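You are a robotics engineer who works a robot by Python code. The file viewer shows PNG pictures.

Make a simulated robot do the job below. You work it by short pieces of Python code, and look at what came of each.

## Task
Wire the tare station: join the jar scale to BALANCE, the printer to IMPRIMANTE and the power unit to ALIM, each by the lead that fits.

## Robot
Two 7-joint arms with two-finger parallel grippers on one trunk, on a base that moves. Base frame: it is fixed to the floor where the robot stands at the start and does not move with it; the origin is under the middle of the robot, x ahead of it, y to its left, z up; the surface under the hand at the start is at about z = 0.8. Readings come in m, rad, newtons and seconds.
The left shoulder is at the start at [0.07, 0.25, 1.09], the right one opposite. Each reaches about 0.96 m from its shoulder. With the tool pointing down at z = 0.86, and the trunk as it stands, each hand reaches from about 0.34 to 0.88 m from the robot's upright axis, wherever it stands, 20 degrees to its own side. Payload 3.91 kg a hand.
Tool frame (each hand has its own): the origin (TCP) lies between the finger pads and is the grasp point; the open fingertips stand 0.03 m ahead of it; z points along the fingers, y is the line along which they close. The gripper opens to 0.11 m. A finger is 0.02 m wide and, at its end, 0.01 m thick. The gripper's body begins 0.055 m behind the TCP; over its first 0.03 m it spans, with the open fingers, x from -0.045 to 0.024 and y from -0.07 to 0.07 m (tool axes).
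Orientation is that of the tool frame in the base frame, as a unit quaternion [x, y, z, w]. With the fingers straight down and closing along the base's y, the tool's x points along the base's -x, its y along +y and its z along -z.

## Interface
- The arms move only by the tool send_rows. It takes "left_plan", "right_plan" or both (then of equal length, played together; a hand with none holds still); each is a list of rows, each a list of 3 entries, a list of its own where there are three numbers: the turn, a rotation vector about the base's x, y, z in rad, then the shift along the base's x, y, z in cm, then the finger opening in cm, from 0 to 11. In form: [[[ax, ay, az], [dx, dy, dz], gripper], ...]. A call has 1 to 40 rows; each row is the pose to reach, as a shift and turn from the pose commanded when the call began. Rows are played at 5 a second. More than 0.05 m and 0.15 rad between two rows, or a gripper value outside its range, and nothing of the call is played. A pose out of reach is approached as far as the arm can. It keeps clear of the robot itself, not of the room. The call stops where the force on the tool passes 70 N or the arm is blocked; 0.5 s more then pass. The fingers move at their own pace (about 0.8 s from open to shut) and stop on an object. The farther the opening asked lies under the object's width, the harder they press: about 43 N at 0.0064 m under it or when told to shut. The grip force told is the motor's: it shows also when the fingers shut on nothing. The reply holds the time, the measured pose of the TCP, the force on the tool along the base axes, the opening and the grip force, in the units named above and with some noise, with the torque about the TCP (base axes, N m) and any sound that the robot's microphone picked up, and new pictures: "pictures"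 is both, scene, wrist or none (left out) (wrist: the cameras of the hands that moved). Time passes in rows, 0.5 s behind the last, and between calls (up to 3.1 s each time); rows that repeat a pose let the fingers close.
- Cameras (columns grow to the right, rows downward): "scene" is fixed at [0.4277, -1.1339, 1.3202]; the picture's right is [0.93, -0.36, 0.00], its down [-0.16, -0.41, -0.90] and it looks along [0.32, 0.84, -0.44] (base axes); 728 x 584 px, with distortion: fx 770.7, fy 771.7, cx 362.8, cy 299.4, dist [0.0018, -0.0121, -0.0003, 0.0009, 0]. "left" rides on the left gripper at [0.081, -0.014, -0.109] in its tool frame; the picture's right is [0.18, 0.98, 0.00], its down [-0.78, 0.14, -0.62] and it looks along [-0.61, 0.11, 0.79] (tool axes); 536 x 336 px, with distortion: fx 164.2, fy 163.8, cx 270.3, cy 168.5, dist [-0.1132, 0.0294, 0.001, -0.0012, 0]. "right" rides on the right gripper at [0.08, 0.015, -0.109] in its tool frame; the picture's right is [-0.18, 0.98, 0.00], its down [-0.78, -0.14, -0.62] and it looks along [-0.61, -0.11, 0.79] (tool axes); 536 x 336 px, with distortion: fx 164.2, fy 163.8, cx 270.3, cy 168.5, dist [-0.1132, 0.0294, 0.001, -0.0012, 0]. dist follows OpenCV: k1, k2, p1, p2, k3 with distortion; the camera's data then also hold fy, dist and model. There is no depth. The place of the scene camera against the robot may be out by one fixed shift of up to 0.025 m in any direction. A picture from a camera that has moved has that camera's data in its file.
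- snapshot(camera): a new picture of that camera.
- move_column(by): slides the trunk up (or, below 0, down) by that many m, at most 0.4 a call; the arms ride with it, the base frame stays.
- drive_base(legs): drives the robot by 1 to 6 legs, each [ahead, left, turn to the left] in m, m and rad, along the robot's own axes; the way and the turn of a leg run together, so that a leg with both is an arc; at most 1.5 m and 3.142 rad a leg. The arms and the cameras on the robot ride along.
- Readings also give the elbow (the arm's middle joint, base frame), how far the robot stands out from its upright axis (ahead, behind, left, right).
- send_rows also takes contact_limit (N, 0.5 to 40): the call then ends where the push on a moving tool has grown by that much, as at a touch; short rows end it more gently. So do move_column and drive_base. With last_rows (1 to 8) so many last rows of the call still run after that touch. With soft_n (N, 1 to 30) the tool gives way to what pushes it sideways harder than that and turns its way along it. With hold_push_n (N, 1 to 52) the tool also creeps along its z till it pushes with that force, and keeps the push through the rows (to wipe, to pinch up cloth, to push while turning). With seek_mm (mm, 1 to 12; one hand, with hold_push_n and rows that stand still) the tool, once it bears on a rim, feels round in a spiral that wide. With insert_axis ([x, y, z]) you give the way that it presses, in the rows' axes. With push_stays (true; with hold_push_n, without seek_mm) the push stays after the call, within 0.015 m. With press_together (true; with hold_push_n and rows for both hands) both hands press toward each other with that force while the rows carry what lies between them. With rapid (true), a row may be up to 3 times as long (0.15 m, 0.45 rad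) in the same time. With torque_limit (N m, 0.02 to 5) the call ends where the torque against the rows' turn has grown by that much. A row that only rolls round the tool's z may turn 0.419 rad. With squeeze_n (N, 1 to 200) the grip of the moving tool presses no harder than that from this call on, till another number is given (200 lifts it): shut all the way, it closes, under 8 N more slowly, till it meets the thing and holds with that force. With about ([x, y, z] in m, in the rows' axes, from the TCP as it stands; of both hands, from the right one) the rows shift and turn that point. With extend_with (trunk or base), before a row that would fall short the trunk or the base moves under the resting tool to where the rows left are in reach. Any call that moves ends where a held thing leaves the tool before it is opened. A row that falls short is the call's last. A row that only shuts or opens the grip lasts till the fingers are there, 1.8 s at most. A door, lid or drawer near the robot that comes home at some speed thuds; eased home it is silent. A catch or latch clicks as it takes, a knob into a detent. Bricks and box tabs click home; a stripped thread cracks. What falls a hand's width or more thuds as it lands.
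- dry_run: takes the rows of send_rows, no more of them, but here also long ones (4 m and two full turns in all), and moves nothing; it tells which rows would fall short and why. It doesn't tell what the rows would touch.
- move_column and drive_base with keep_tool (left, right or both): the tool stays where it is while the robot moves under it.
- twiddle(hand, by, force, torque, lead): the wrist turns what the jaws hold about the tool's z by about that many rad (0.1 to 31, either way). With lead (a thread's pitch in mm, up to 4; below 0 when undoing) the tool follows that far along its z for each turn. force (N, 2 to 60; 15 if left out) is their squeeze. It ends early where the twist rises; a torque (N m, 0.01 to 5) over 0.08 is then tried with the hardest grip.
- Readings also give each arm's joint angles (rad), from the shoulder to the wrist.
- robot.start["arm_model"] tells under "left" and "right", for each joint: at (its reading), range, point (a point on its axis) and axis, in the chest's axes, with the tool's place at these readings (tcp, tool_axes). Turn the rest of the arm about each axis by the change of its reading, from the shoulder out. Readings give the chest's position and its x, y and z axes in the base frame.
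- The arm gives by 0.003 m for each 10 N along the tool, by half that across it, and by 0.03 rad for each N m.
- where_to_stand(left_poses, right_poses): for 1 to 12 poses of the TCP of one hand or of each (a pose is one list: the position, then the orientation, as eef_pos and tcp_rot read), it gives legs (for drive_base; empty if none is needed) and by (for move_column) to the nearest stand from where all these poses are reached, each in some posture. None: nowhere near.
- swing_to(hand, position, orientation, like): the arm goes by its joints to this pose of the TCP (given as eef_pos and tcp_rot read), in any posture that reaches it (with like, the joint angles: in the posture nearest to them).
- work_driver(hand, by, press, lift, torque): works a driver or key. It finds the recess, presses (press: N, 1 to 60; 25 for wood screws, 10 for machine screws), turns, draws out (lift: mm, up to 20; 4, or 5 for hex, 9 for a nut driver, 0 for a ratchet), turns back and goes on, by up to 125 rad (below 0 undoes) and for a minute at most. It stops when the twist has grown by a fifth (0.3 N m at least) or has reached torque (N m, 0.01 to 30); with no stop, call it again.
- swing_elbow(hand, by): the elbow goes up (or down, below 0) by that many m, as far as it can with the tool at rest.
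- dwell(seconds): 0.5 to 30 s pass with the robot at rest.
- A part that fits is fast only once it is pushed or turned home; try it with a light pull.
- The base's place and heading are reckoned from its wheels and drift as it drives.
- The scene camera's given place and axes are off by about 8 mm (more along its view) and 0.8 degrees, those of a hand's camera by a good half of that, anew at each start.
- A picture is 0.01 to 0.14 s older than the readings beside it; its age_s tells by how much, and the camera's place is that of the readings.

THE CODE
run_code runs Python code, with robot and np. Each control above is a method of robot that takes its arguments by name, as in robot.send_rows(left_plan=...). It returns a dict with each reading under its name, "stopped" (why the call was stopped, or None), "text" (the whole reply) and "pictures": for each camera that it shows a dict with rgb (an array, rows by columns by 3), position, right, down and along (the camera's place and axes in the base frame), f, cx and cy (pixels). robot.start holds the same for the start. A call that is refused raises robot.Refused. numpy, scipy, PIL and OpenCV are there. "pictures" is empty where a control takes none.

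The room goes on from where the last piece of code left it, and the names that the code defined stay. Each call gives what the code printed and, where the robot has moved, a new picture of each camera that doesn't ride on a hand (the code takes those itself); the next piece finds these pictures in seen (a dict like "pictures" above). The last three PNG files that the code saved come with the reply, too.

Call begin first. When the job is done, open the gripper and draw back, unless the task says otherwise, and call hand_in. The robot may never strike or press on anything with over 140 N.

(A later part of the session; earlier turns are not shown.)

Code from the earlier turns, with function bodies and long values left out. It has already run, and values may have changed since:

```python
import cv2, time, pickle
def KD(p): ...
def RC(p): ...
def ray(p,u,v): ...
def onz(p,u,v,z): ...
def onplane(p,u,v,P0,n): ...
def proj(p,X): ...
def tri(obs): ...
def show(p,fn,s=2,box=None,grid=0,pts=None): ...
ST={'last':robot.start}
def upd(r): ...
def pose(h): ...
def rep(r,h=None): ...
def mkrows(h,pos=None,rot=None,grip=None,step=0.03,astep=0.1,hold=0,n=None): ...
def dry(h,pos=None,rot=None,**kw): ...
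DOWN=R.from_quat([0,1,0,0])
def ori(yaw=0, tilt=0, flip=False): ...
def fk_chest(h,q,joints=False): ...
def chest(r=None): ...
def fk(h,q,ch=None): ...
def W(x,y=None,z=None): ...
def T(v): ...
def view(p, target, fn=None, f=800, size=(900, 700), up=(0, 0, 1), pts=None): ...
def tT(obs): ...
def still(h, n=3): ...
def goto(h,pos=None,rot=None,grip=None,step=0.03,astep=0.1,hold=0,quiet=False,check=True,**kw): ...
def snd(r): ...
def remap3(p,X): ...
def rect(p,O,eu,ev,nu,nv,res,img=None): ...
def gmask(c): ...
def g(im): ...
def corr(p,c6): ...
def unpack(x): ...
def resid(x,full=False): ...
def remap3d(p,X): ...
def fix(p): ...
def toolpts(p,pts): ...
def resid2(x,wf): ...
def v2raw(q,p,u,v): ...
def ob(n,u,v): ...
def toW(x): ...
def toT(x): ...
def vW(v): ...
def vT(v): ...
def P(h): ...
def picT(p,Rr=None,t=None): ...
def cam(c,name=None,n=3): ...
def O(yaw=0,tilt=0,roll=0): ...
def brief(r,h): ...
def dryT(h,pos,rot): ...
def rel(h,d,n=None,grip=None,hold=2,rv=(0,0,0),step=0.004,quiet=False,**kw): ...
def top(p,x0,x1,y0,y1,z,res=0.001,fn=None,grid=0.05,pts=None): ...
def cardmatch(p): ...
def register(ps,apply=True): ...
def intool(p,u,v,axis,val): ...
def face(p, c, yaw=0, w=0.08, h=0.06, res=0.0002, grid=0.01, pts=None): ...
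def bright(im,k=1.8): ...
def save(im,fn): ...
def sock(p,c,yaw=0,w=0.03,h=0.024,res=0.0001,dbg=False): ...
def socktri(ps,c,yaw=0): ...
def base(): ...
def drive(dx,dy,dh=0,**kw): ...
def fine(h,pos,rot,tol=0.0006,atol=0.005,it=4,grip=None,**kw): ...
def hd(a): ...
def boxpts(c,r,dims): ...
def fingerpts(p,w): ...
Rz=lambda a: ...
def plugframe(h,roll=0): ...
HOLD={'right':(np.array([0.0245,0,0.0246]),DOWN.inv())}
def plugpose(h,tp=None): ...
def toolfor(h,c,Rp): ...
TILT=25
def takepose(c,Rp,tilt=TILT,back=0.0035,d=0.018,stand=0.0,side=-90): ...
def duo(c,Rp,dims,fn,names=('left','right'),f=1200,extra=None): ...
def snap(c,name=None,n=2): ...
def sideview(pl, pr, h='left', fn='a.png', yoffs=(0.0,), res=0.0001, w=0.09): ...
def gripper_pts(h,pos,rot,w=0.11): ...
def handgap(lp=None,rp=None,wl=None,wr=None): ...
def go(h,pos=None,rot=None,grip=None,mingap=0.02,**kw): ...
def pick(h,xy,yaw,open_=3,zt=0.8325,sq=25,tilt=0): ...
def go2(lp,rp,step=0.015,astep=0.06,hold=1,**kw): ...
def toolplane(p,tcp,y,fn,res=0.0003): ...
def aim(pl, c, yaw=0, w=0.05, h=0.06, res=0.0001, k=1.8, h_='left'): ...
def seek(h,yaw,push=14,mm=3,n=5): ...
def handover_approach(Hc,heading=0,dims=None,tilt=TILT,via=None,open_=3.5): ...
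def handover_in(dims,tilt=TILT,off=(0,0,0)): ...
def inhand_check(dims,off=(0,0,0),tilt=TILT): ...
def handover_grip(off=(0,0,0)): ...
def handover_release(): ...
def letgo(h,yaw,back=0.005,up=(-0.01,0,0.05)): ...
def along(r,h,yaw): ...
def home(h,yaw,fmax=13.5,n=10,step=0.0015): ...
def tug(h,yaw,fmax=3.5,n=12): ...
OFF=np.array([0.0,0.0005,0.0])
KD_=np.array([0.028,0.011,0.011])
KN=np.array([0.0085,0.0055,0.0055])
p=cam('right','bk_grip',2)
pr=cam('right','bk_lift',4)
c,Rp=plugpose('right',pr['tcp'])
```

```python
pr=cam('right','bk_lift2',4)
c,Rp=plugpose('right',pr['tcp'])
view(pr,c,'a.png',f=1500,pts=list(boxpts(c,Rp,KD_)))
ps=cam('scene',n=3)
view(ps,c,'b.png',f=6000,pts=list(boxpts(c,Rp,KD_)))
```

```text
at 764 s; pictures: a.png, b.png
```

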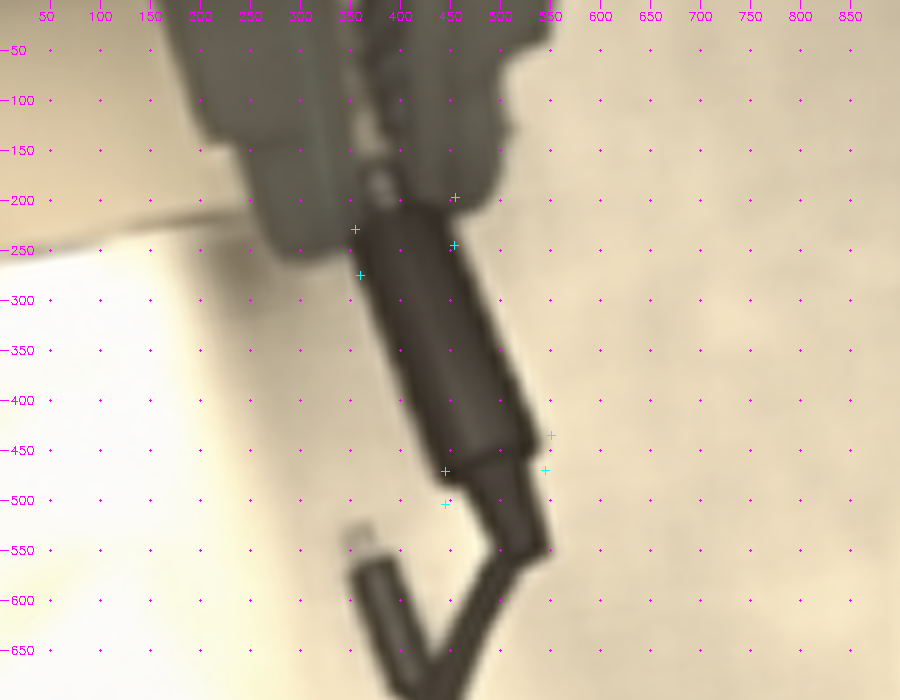

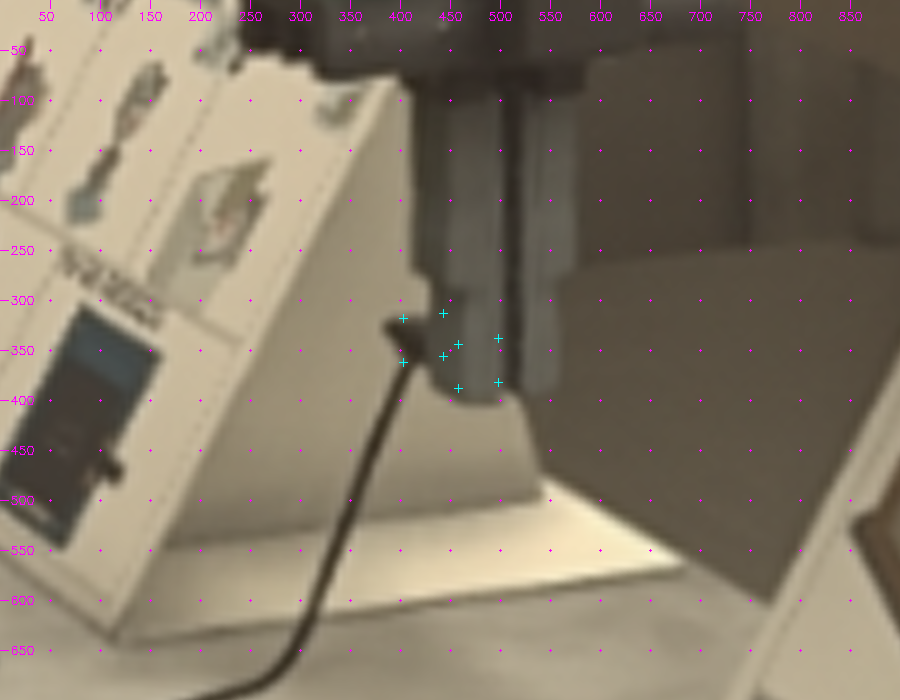

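```python
drive(-0.2,-0.11,0)
upd(robot.dwell(seconds=0.5))
pl=cam('left','l_reg',2); pr=cam('right','r_reg',2)
show(pl,'a.png',2); show(pr,'b.png',2)
print(P('left'),P('right')[0]); print({k:v for k,v in ST['last'].items() if 'chest' in k or 'elbow' in k})
```

```text
base (array([-0.0419, -0.0553]), np.float64(-0.668202134580665)) None
(array([0.403 , 0.1985, 1.2602]), Rotation.from_matrix(array([[-0.9654,  0.0131,  0.2605],
                            [ 0.0119,  0.9999, -0.0062],
                            [-0.2606, -0.0029, -0.9654]]))) [ 0.5799 -0.0476  1.0009]
{'left_elbow': [0.0777, 0.5718, 1.3617], 'right_elbow': [0.464, -0.2613, 1.3157], 'chest position': [-0.0379, -0.0483, 1.2279], 'chest axes': [[0.9817, 0.1903, -0.0038], [-0.1903, 0.9817, -0.0012], [0.0035, 0.0019, 1.0]]}
at 767 s; pictures: scene, a.png, b.png
```

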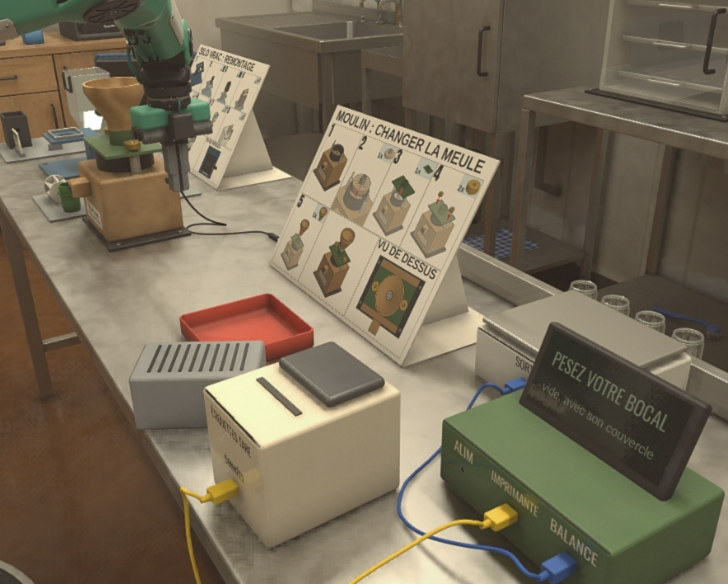

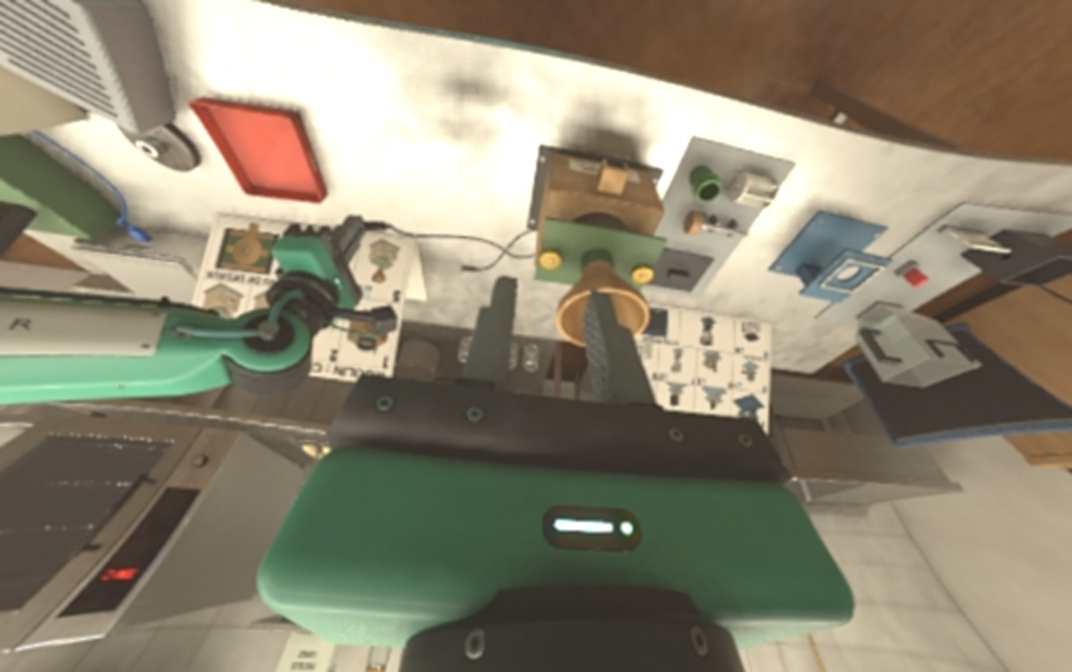

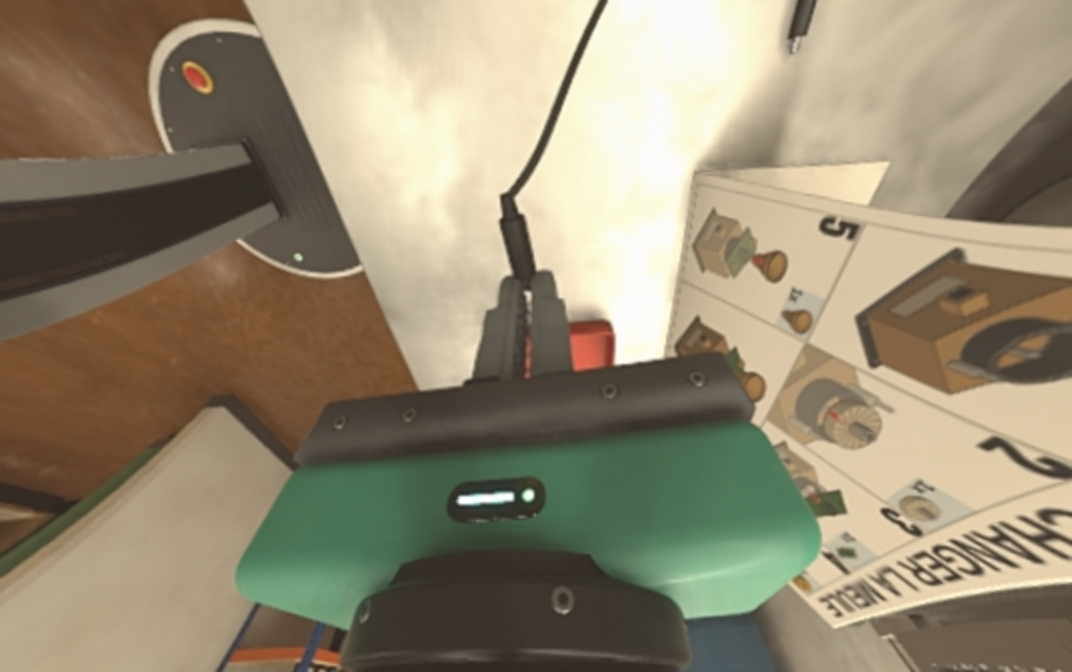

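```python
try: register([pr,pl],False)
except Exception as e: print(e)
Hc=np.array([0.60,-0.03,0.98])
handover_approach(Hc,0,KD_,via=([0.49,0.12,1.16],O(0,22,-35)),open_=3.2)
print(ST['last']['left_elbow'],ST['last']['right_elbow'])
```

```text
matches [29, 8] dx,dy,dyaw [0.0002 0.0006 0.0014] res 0.08362157266833492
right T [ 0.6257 -0.0496  0.9989] F [-0.  -0.   0.2] Tq [-0.01 -0.05 -0.02] w 0.0041 gf 26.9 j [ 1.41  0.46 -1.56  1.41 -1.13  0.89 -2.43] elb [ 0.39 -0.47  1.17]
left T [0.5666 0.0117 1.0266] F [ 0.2 -0.5 -0.4] Tq [-0.04 -0.   -0.01] w 0.0317 gf 0.0 j [ 1.57  0.8  -1.78  1.98 -1.99  0.55 -1.54] elb [0.33 0.47 1.22]
[0.2177, 0.5337, 1.2232] [0.4608, -0.3703, 1.1725]
at 780 s; pictures: scene, a.png, b.png
```

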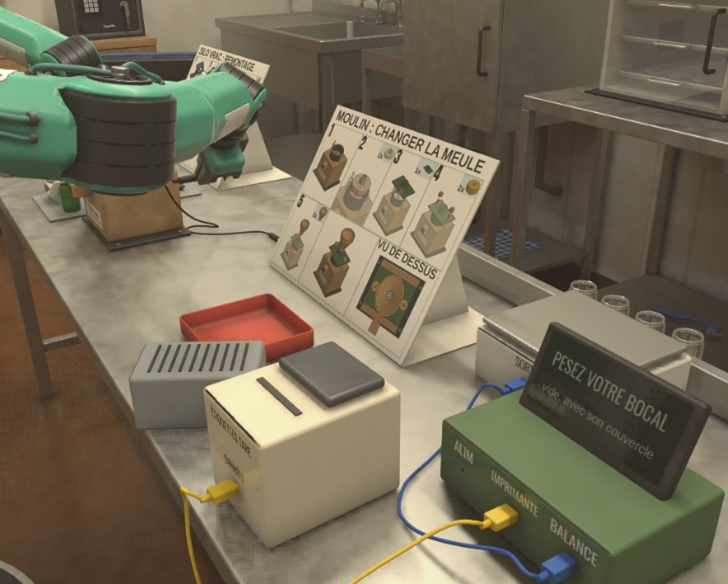

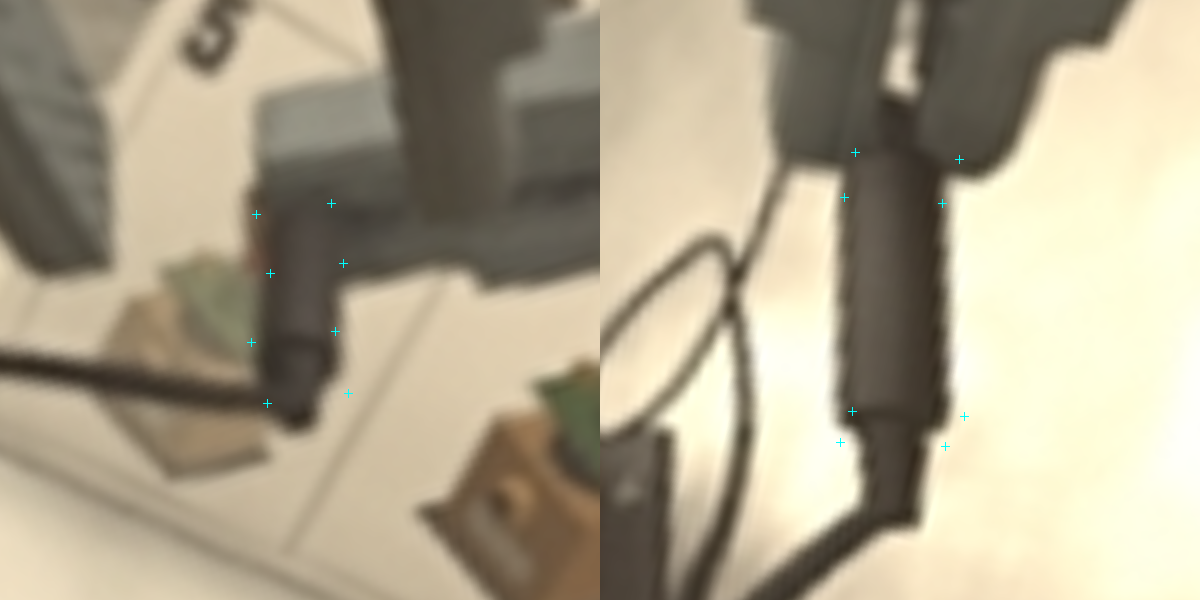

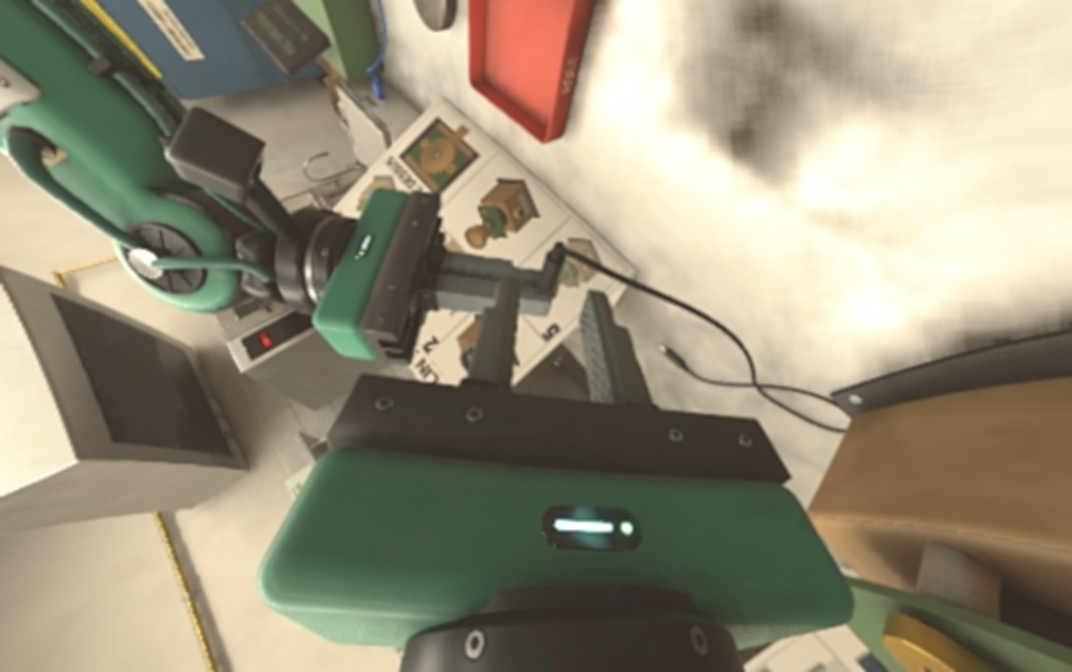

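```python
handover_in(KD_,off=OFF+[-0.001,0,0])
inhand_check(KD_,OFF); brief(ST['last'],'left'); brief(ST['last'],'right')
```

```text
fine left d mm [ 1.1 -1.8  1.1] drot deg [-0.5   0.41  0.43] F [-0.   0.1 -0.1] it 1
plug in left tool [-0.0038  0.0024  0.0204]
plug in left tool [-0.0047  0.0024  0.0208] by readings [-0.0033  0.0019  0.0189] fingertip corner behind body front mm 5.3
left T [ 0.5895 -0.0217  0.9935] F [ 0.1  0.4 -0.1] Tq [0.01 0.01 0.  ] w 0.0317 gf 0.1 j [ 1.5   0.69 -1.76  1.87 -2.06  0.52 -1.5 ] elb [0.36 0.43 1.2 ]
right T [ 0.6257 -0.0497  0.9985] F [ 0.1  0.2 -0.4] Tq [-0.02 -0.01 -0.01] w 0.0041 gf 27.2 j [ 1.42  0.46 -1.58  1.42 -1.12  0.88 -2.44] elb [ 0.39 -0.47  1.17]
at 785 s; pictures: scene, a.png
```

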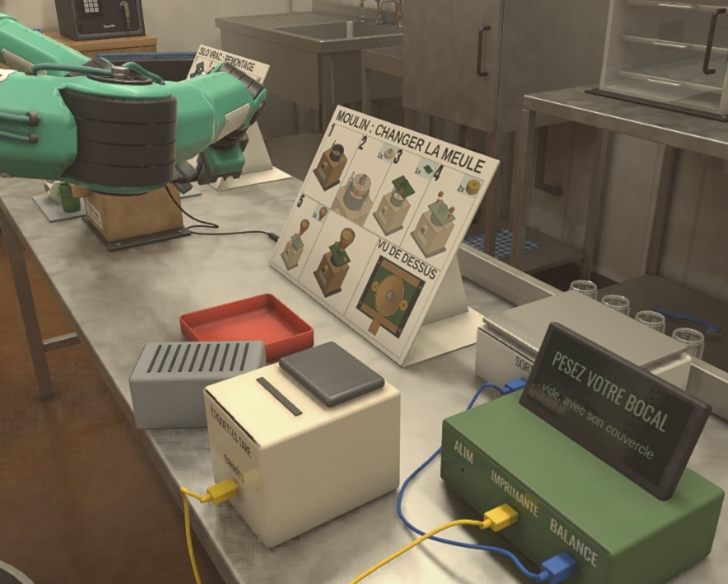

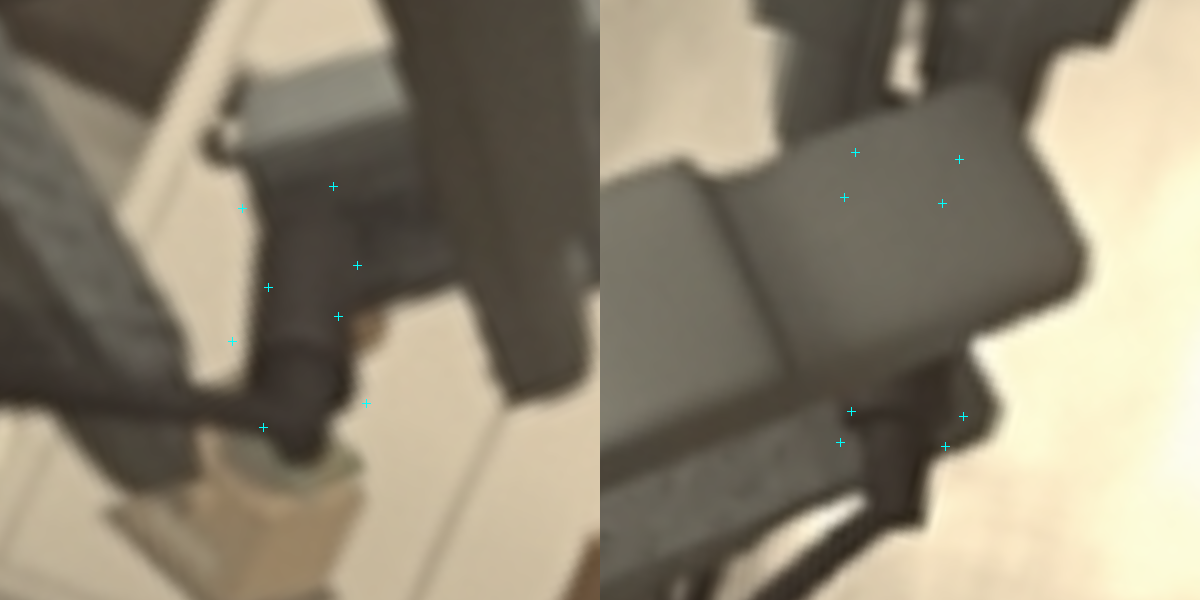

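```python
lp,lr=P('left')
rel('left',list(lr.apply([0,0.002,0.0005])),step=0.002,hold=3,quiet=True)
upd(robot.dwell(seconds=0.5))
inhand_check(KD_,OFF)
```

```text
plug in left tool [-0.0037 -0.0005  0.0189] by readings [-0.0041 -0.0006  0.0193] fingertip corner behind body front mm 3.6
at 787 s; pictures: scene, a.png
```

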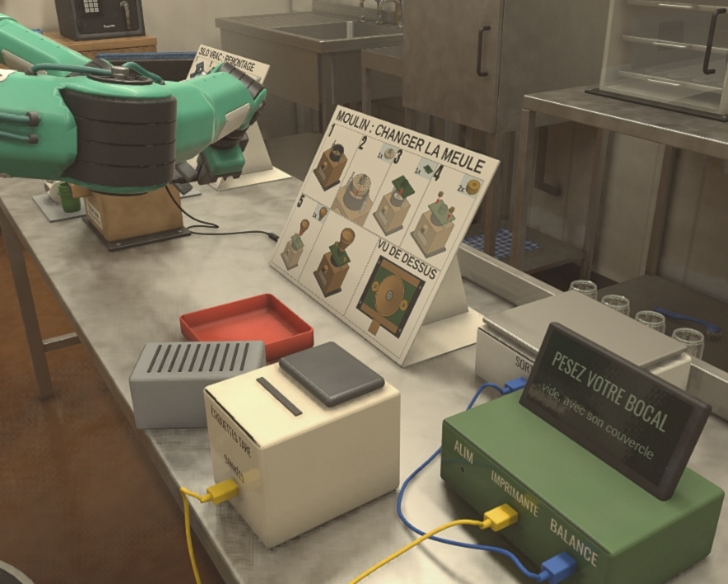

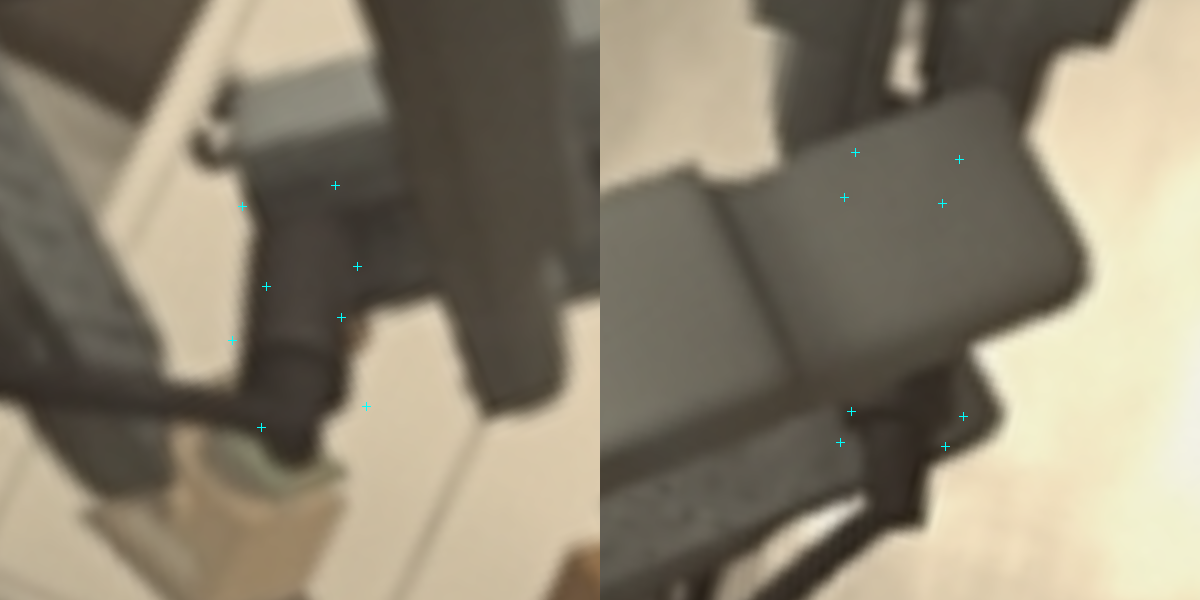

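```python
handover_grip(OFF)
w=ST['last']['left_width']; print(w)
if 0.007<w<0.0125:
    pl,pr=handover_release()
    show(pr,'b.png',2)
```

```text
left T [ 0.5885 -0.0195  0.9921] F [-0.  -0.5  0.5] Tq [-0.06 -0.09  0.01] w 0.0103 gf 42.8 j [ 1.49  0.7  -1.76  1.87 -2.07  0.53 -1.5 ] elb [0.35 0.43 1.2 ]
right T [ 0.6253 -0.0492  0.998 ] F [ 0.4  0.6 -0.7] Tq [-0.   -0.01  0.  ] w 0.0041 gf 26.9 j [ 1.42  0.46 -1.58  1.42 -1.12  0.88 -2.44] elb [ 0.39 -0.47  1.17]
[-0.0031  0.      0.0201] [0.0589 0.4254 0.2986]
0.0103
right T [ 0.6365 -0.0854  1.0333] F [0.  0.  0.2] Tq [0. 0. 0.] w 0.03 gf 0.0 j [ 1.45  0.52 -1.53  1.41 -1.08  0.96 -2.47] elb [ 0.38 -0.49  1.19]
at 793 s; pictures: scene, a.png, b.png
```

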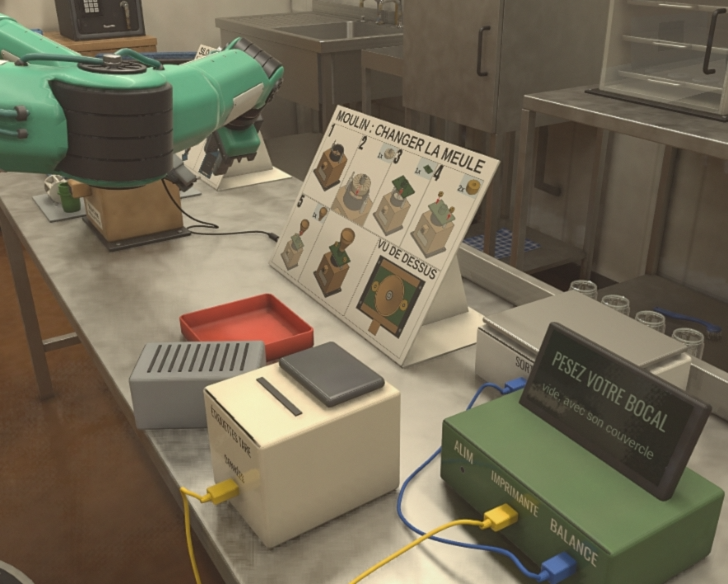

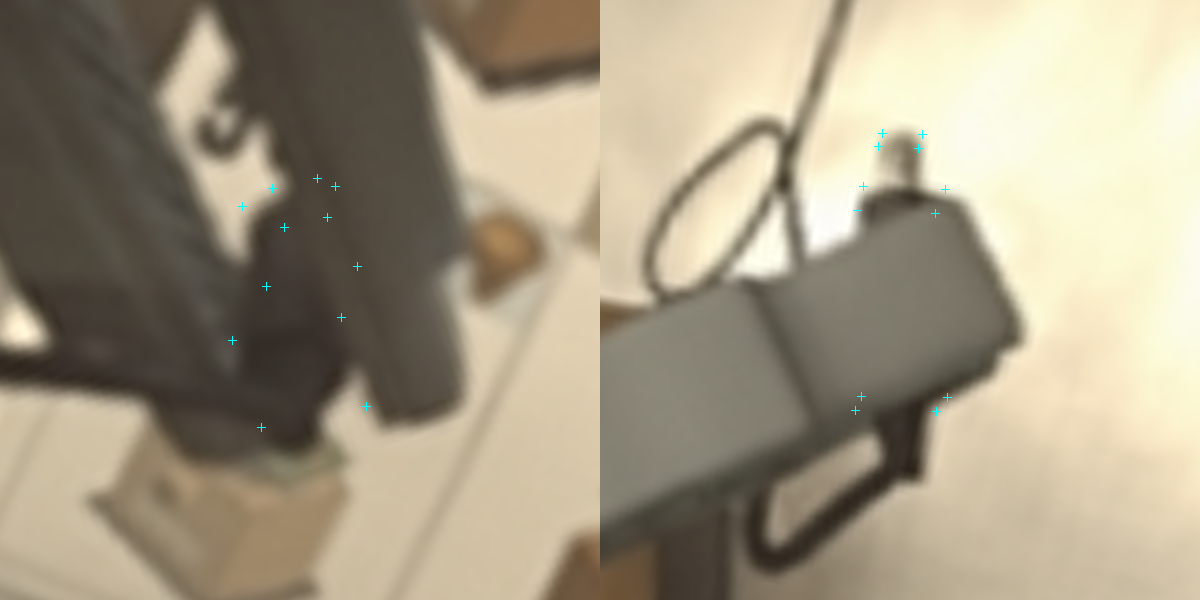

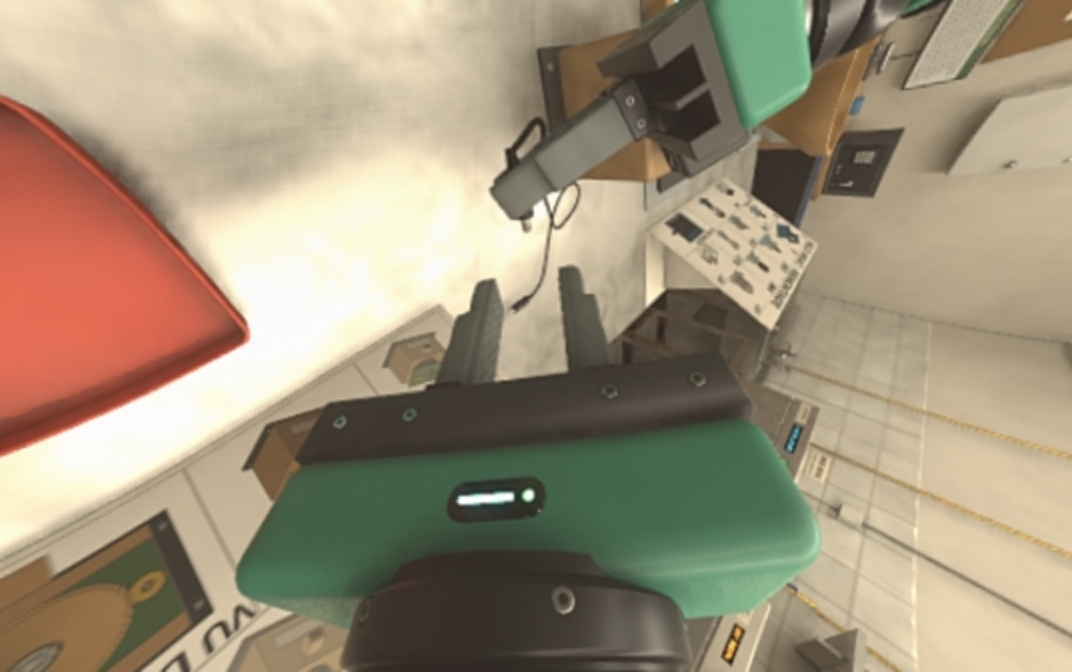

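```python
HOLD_L1=(HOLD['left'][0].copy(),HOLD['left'][1])
go('right',[0.62,-0.16,1.10],O(-30,0,20),step=0.02,grip=2.4)
go('left',[0.49,0.08,1.14],O(0,22,-10),step=0.012,hold=2)
print(ST['last']['left_elbow'],ST['last']['right_elbow'])
go('right',[0.62,-0.12,1.10],O(-60,0,0),step=0.02)
pl=cam('left'); pr=cam('right')
show(pl,'a.png',2); show(pr,'b.png',2)
```

```text
right T [ 0.6193 -0.1581  1.1009] F [ 0.4 -0.5  1.1] Tq [0. 0. 0.] w 0.0242 gf 0.0 j [ 1.83  0.58 -1.8   1.61 -1.34  1.13 -1.63] elb [ 0.36 -0.51  1.31]
left T [0.4898 0.0801 1.1416] F [-0.5  0.3 -0.1] Tq [ 0.04 -0.02  0.02] w 0.0103 gf 43.4 j [ 2.    0.8  -1.8   2.16 -1.63  1.23 -1.71] elb [0.31 0.47 1.34]
[0.1903, 0.5281, 1.3447] [0.4439, -0.4163, 1.3086]
right T [ 0.6195 -0.1198  1.0993] F [-0.7 -0.3  1. ] Tq [0.   0.   0.02] w 0.0242 gf 0.2 j [ 1.89  0.31 -1.9   1.39 -1.23  1.42 -1.11] elb [ 0.4  -0.41  1.34]
at 806 s; pictures: scene, a.png, b.png
```

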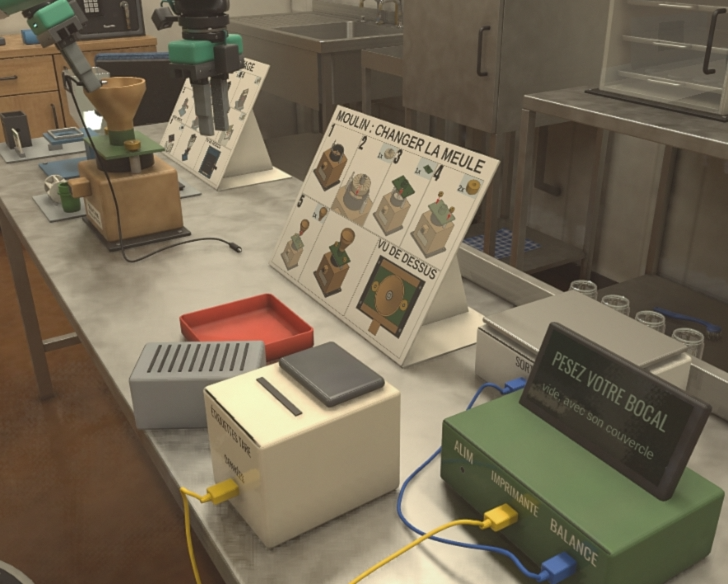

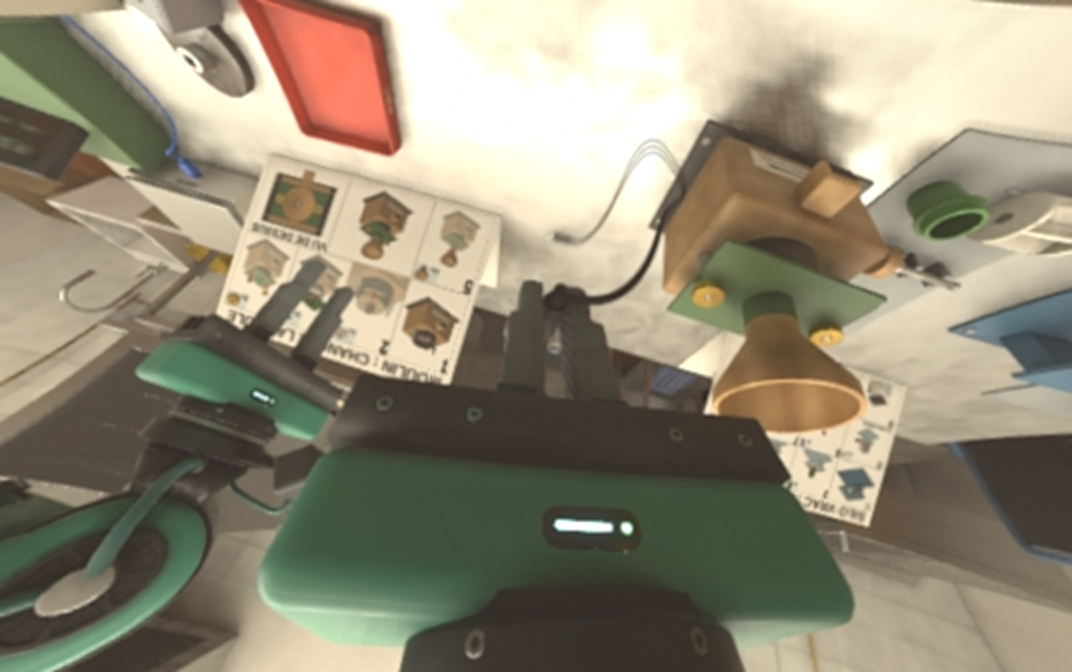

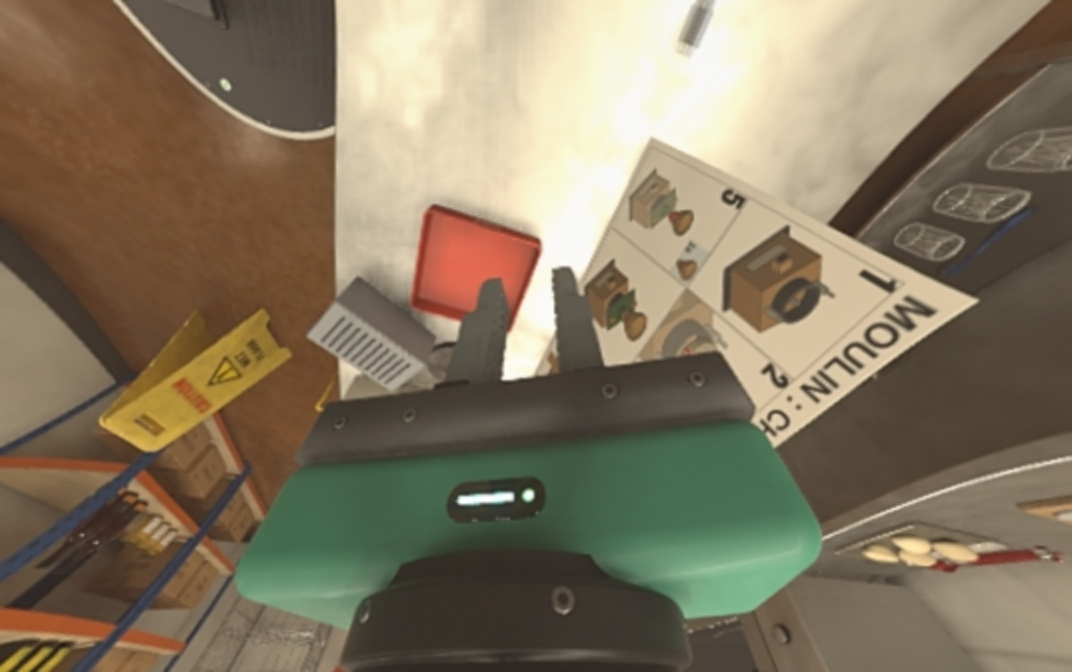

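```python
ps0=cam('scene',n=1)
upd(robot.dwell(seconds=2))
ps1=cam('scene',n=1)
upd(robot.dwell(seconds=2))
ps2=cam('scene',n=1)
save(np.hstack([cv2.resize(p['rgb'][60:320,40:300],None,fx=2,fy=2) for p in (ps0,ps1,ps2)]),'a.png')
pl=cam('left',n=2); top(pl,0.45,0.85,-0.1,0.3,0.8055,res=0.0005,fn='b.png',grid=0.05)
```

```text
at 817 s; pictures: scene, a.png, b.png
```

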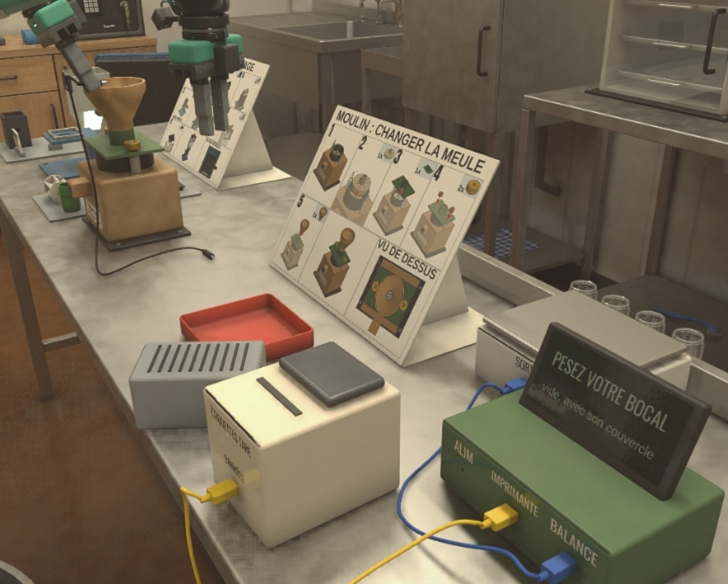

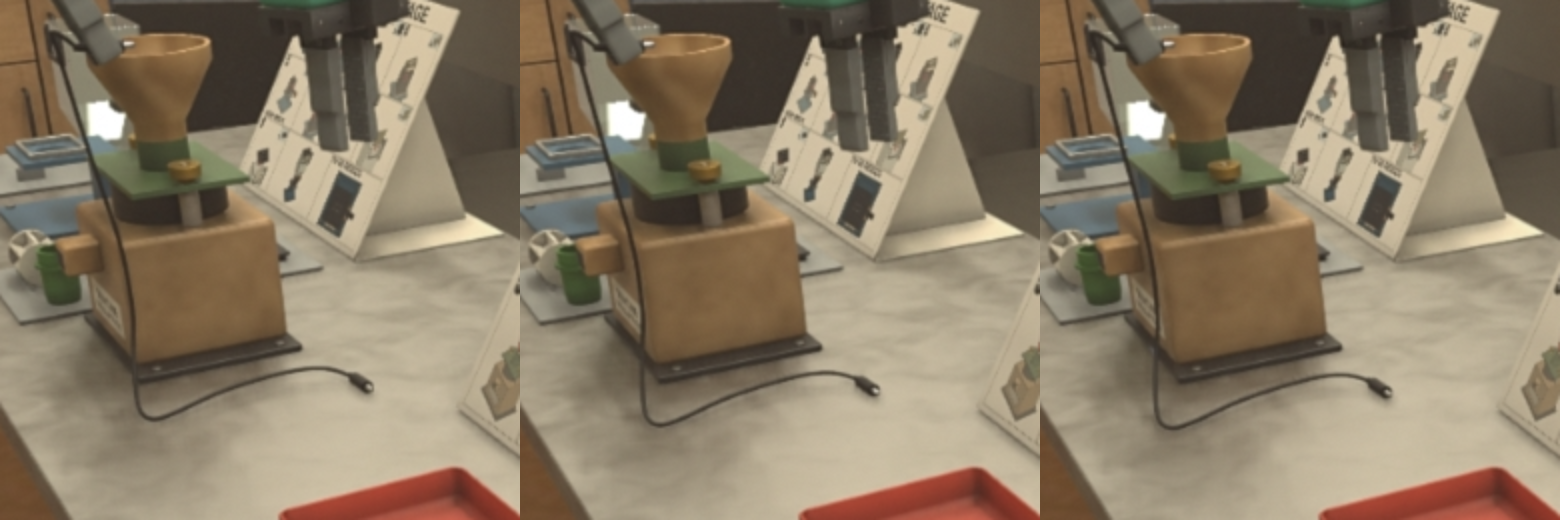

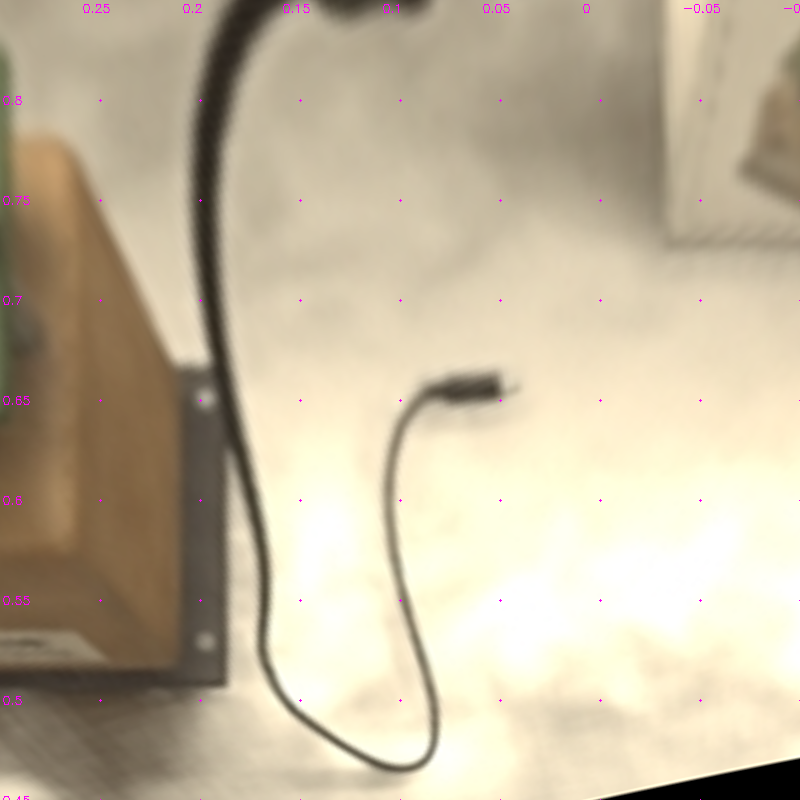

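```python
go('left',[0.485,0.165,1.08],O(0,22,-15),step=0.008,hold=2)
print(ST['last']['left_elbow'],ST['last']['right_elbow'])
upd(robot.dwell(seconds=4))
pl=cam('left',n=2); top(pl,0.45,0.85,-0.1,0.3,0.8055,res=0.0005,fn='b.png',grid=0.05)
show(pl,'a.png',2)
```

```text
left T [0.4847 0.1655 1.0802] F [ 0.3  0.1 -0. ] Tq [-0.02 -0.02 -0.02] w 0.0103 gf 43.1 j [ 1.9   1.08 -1.87  2.23 -1.74  1.09 -1.88] elb [0.24 0.53 1.29]
[0.1081, 0.5793, 1.2889] [0.4563, -0.3146, 1.3441]
at 828 s; pictures: scene, b.png, a.png
```

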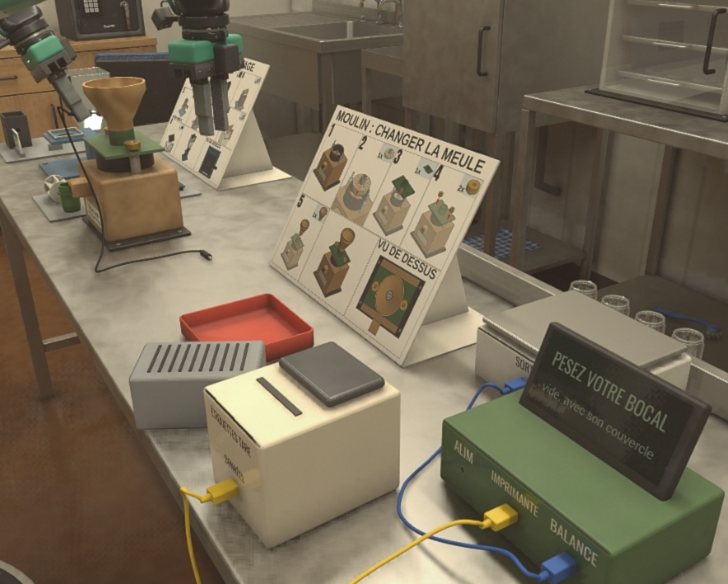

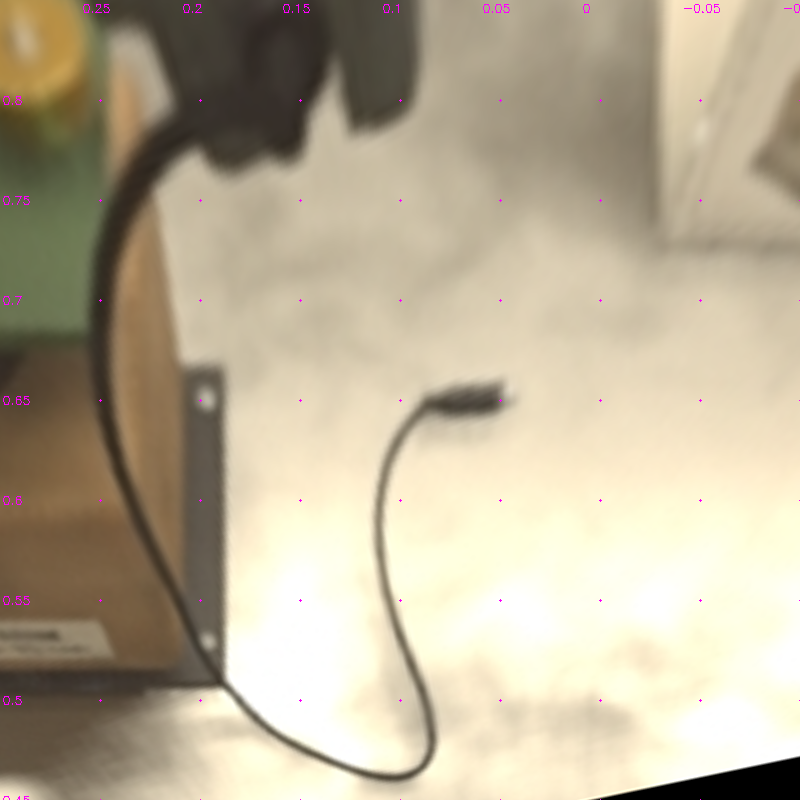

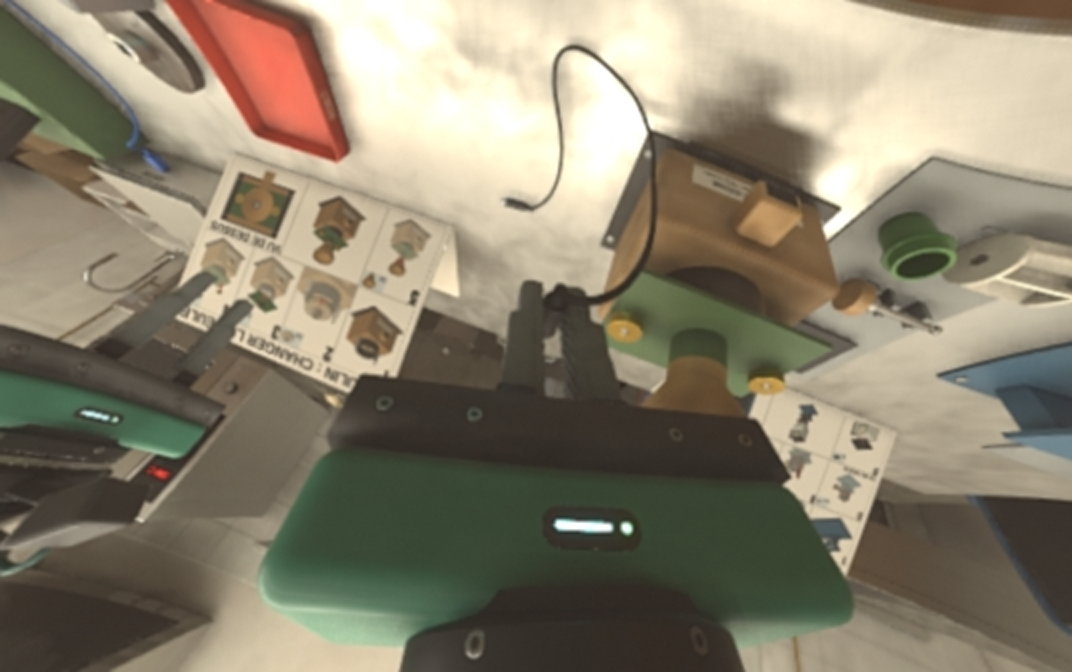

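```python
go('right',[0.652,0.0,1.0],O(-86,0),step=0.02)
go('right',[0.652,0.030,0.875],O(-86,0),step=0.012,contact_limit=4,hold=2)
upd(robot.dwell(seconds=0.5))
pr=cam('right','bk2',4); top(pr,0.61,0.69,0.02,0.12,0.8055,res=0.0001,fn='a.png',grid=0.01)
show(pr,'b.png',2); print(ST['last']['left_elbow'],ST['last']['right_elbow'])
```

```text
right T [ 0.6523 -0.0007  0.9995] F [-0.7  1.4  0.3] Tq [ 0.01 -0.02  0.01] w 0.0242 gf 0.0 j [ 1.71 -0.01 -1.95  1.03 -1.25  1.32 -0.67] elb [ 0.43 -0.29  1.28]
right T [0.6522 0.0286 0.8763] F [-0.   0.1 -0. ] Tq [ 0.03 -0.03  0.01] w 0.0242 gf 0.0 j [ 1.51 -0.14 -2.02  0.83 -1.3   1.2  -0.72] elb [ 0.42 -0.24  1.19]
[0.1057, 0.5818, 1.2865] [0.4476, -0.1384, 1.1944]
at 837 s; pictures: scene, a.png, b.png
```

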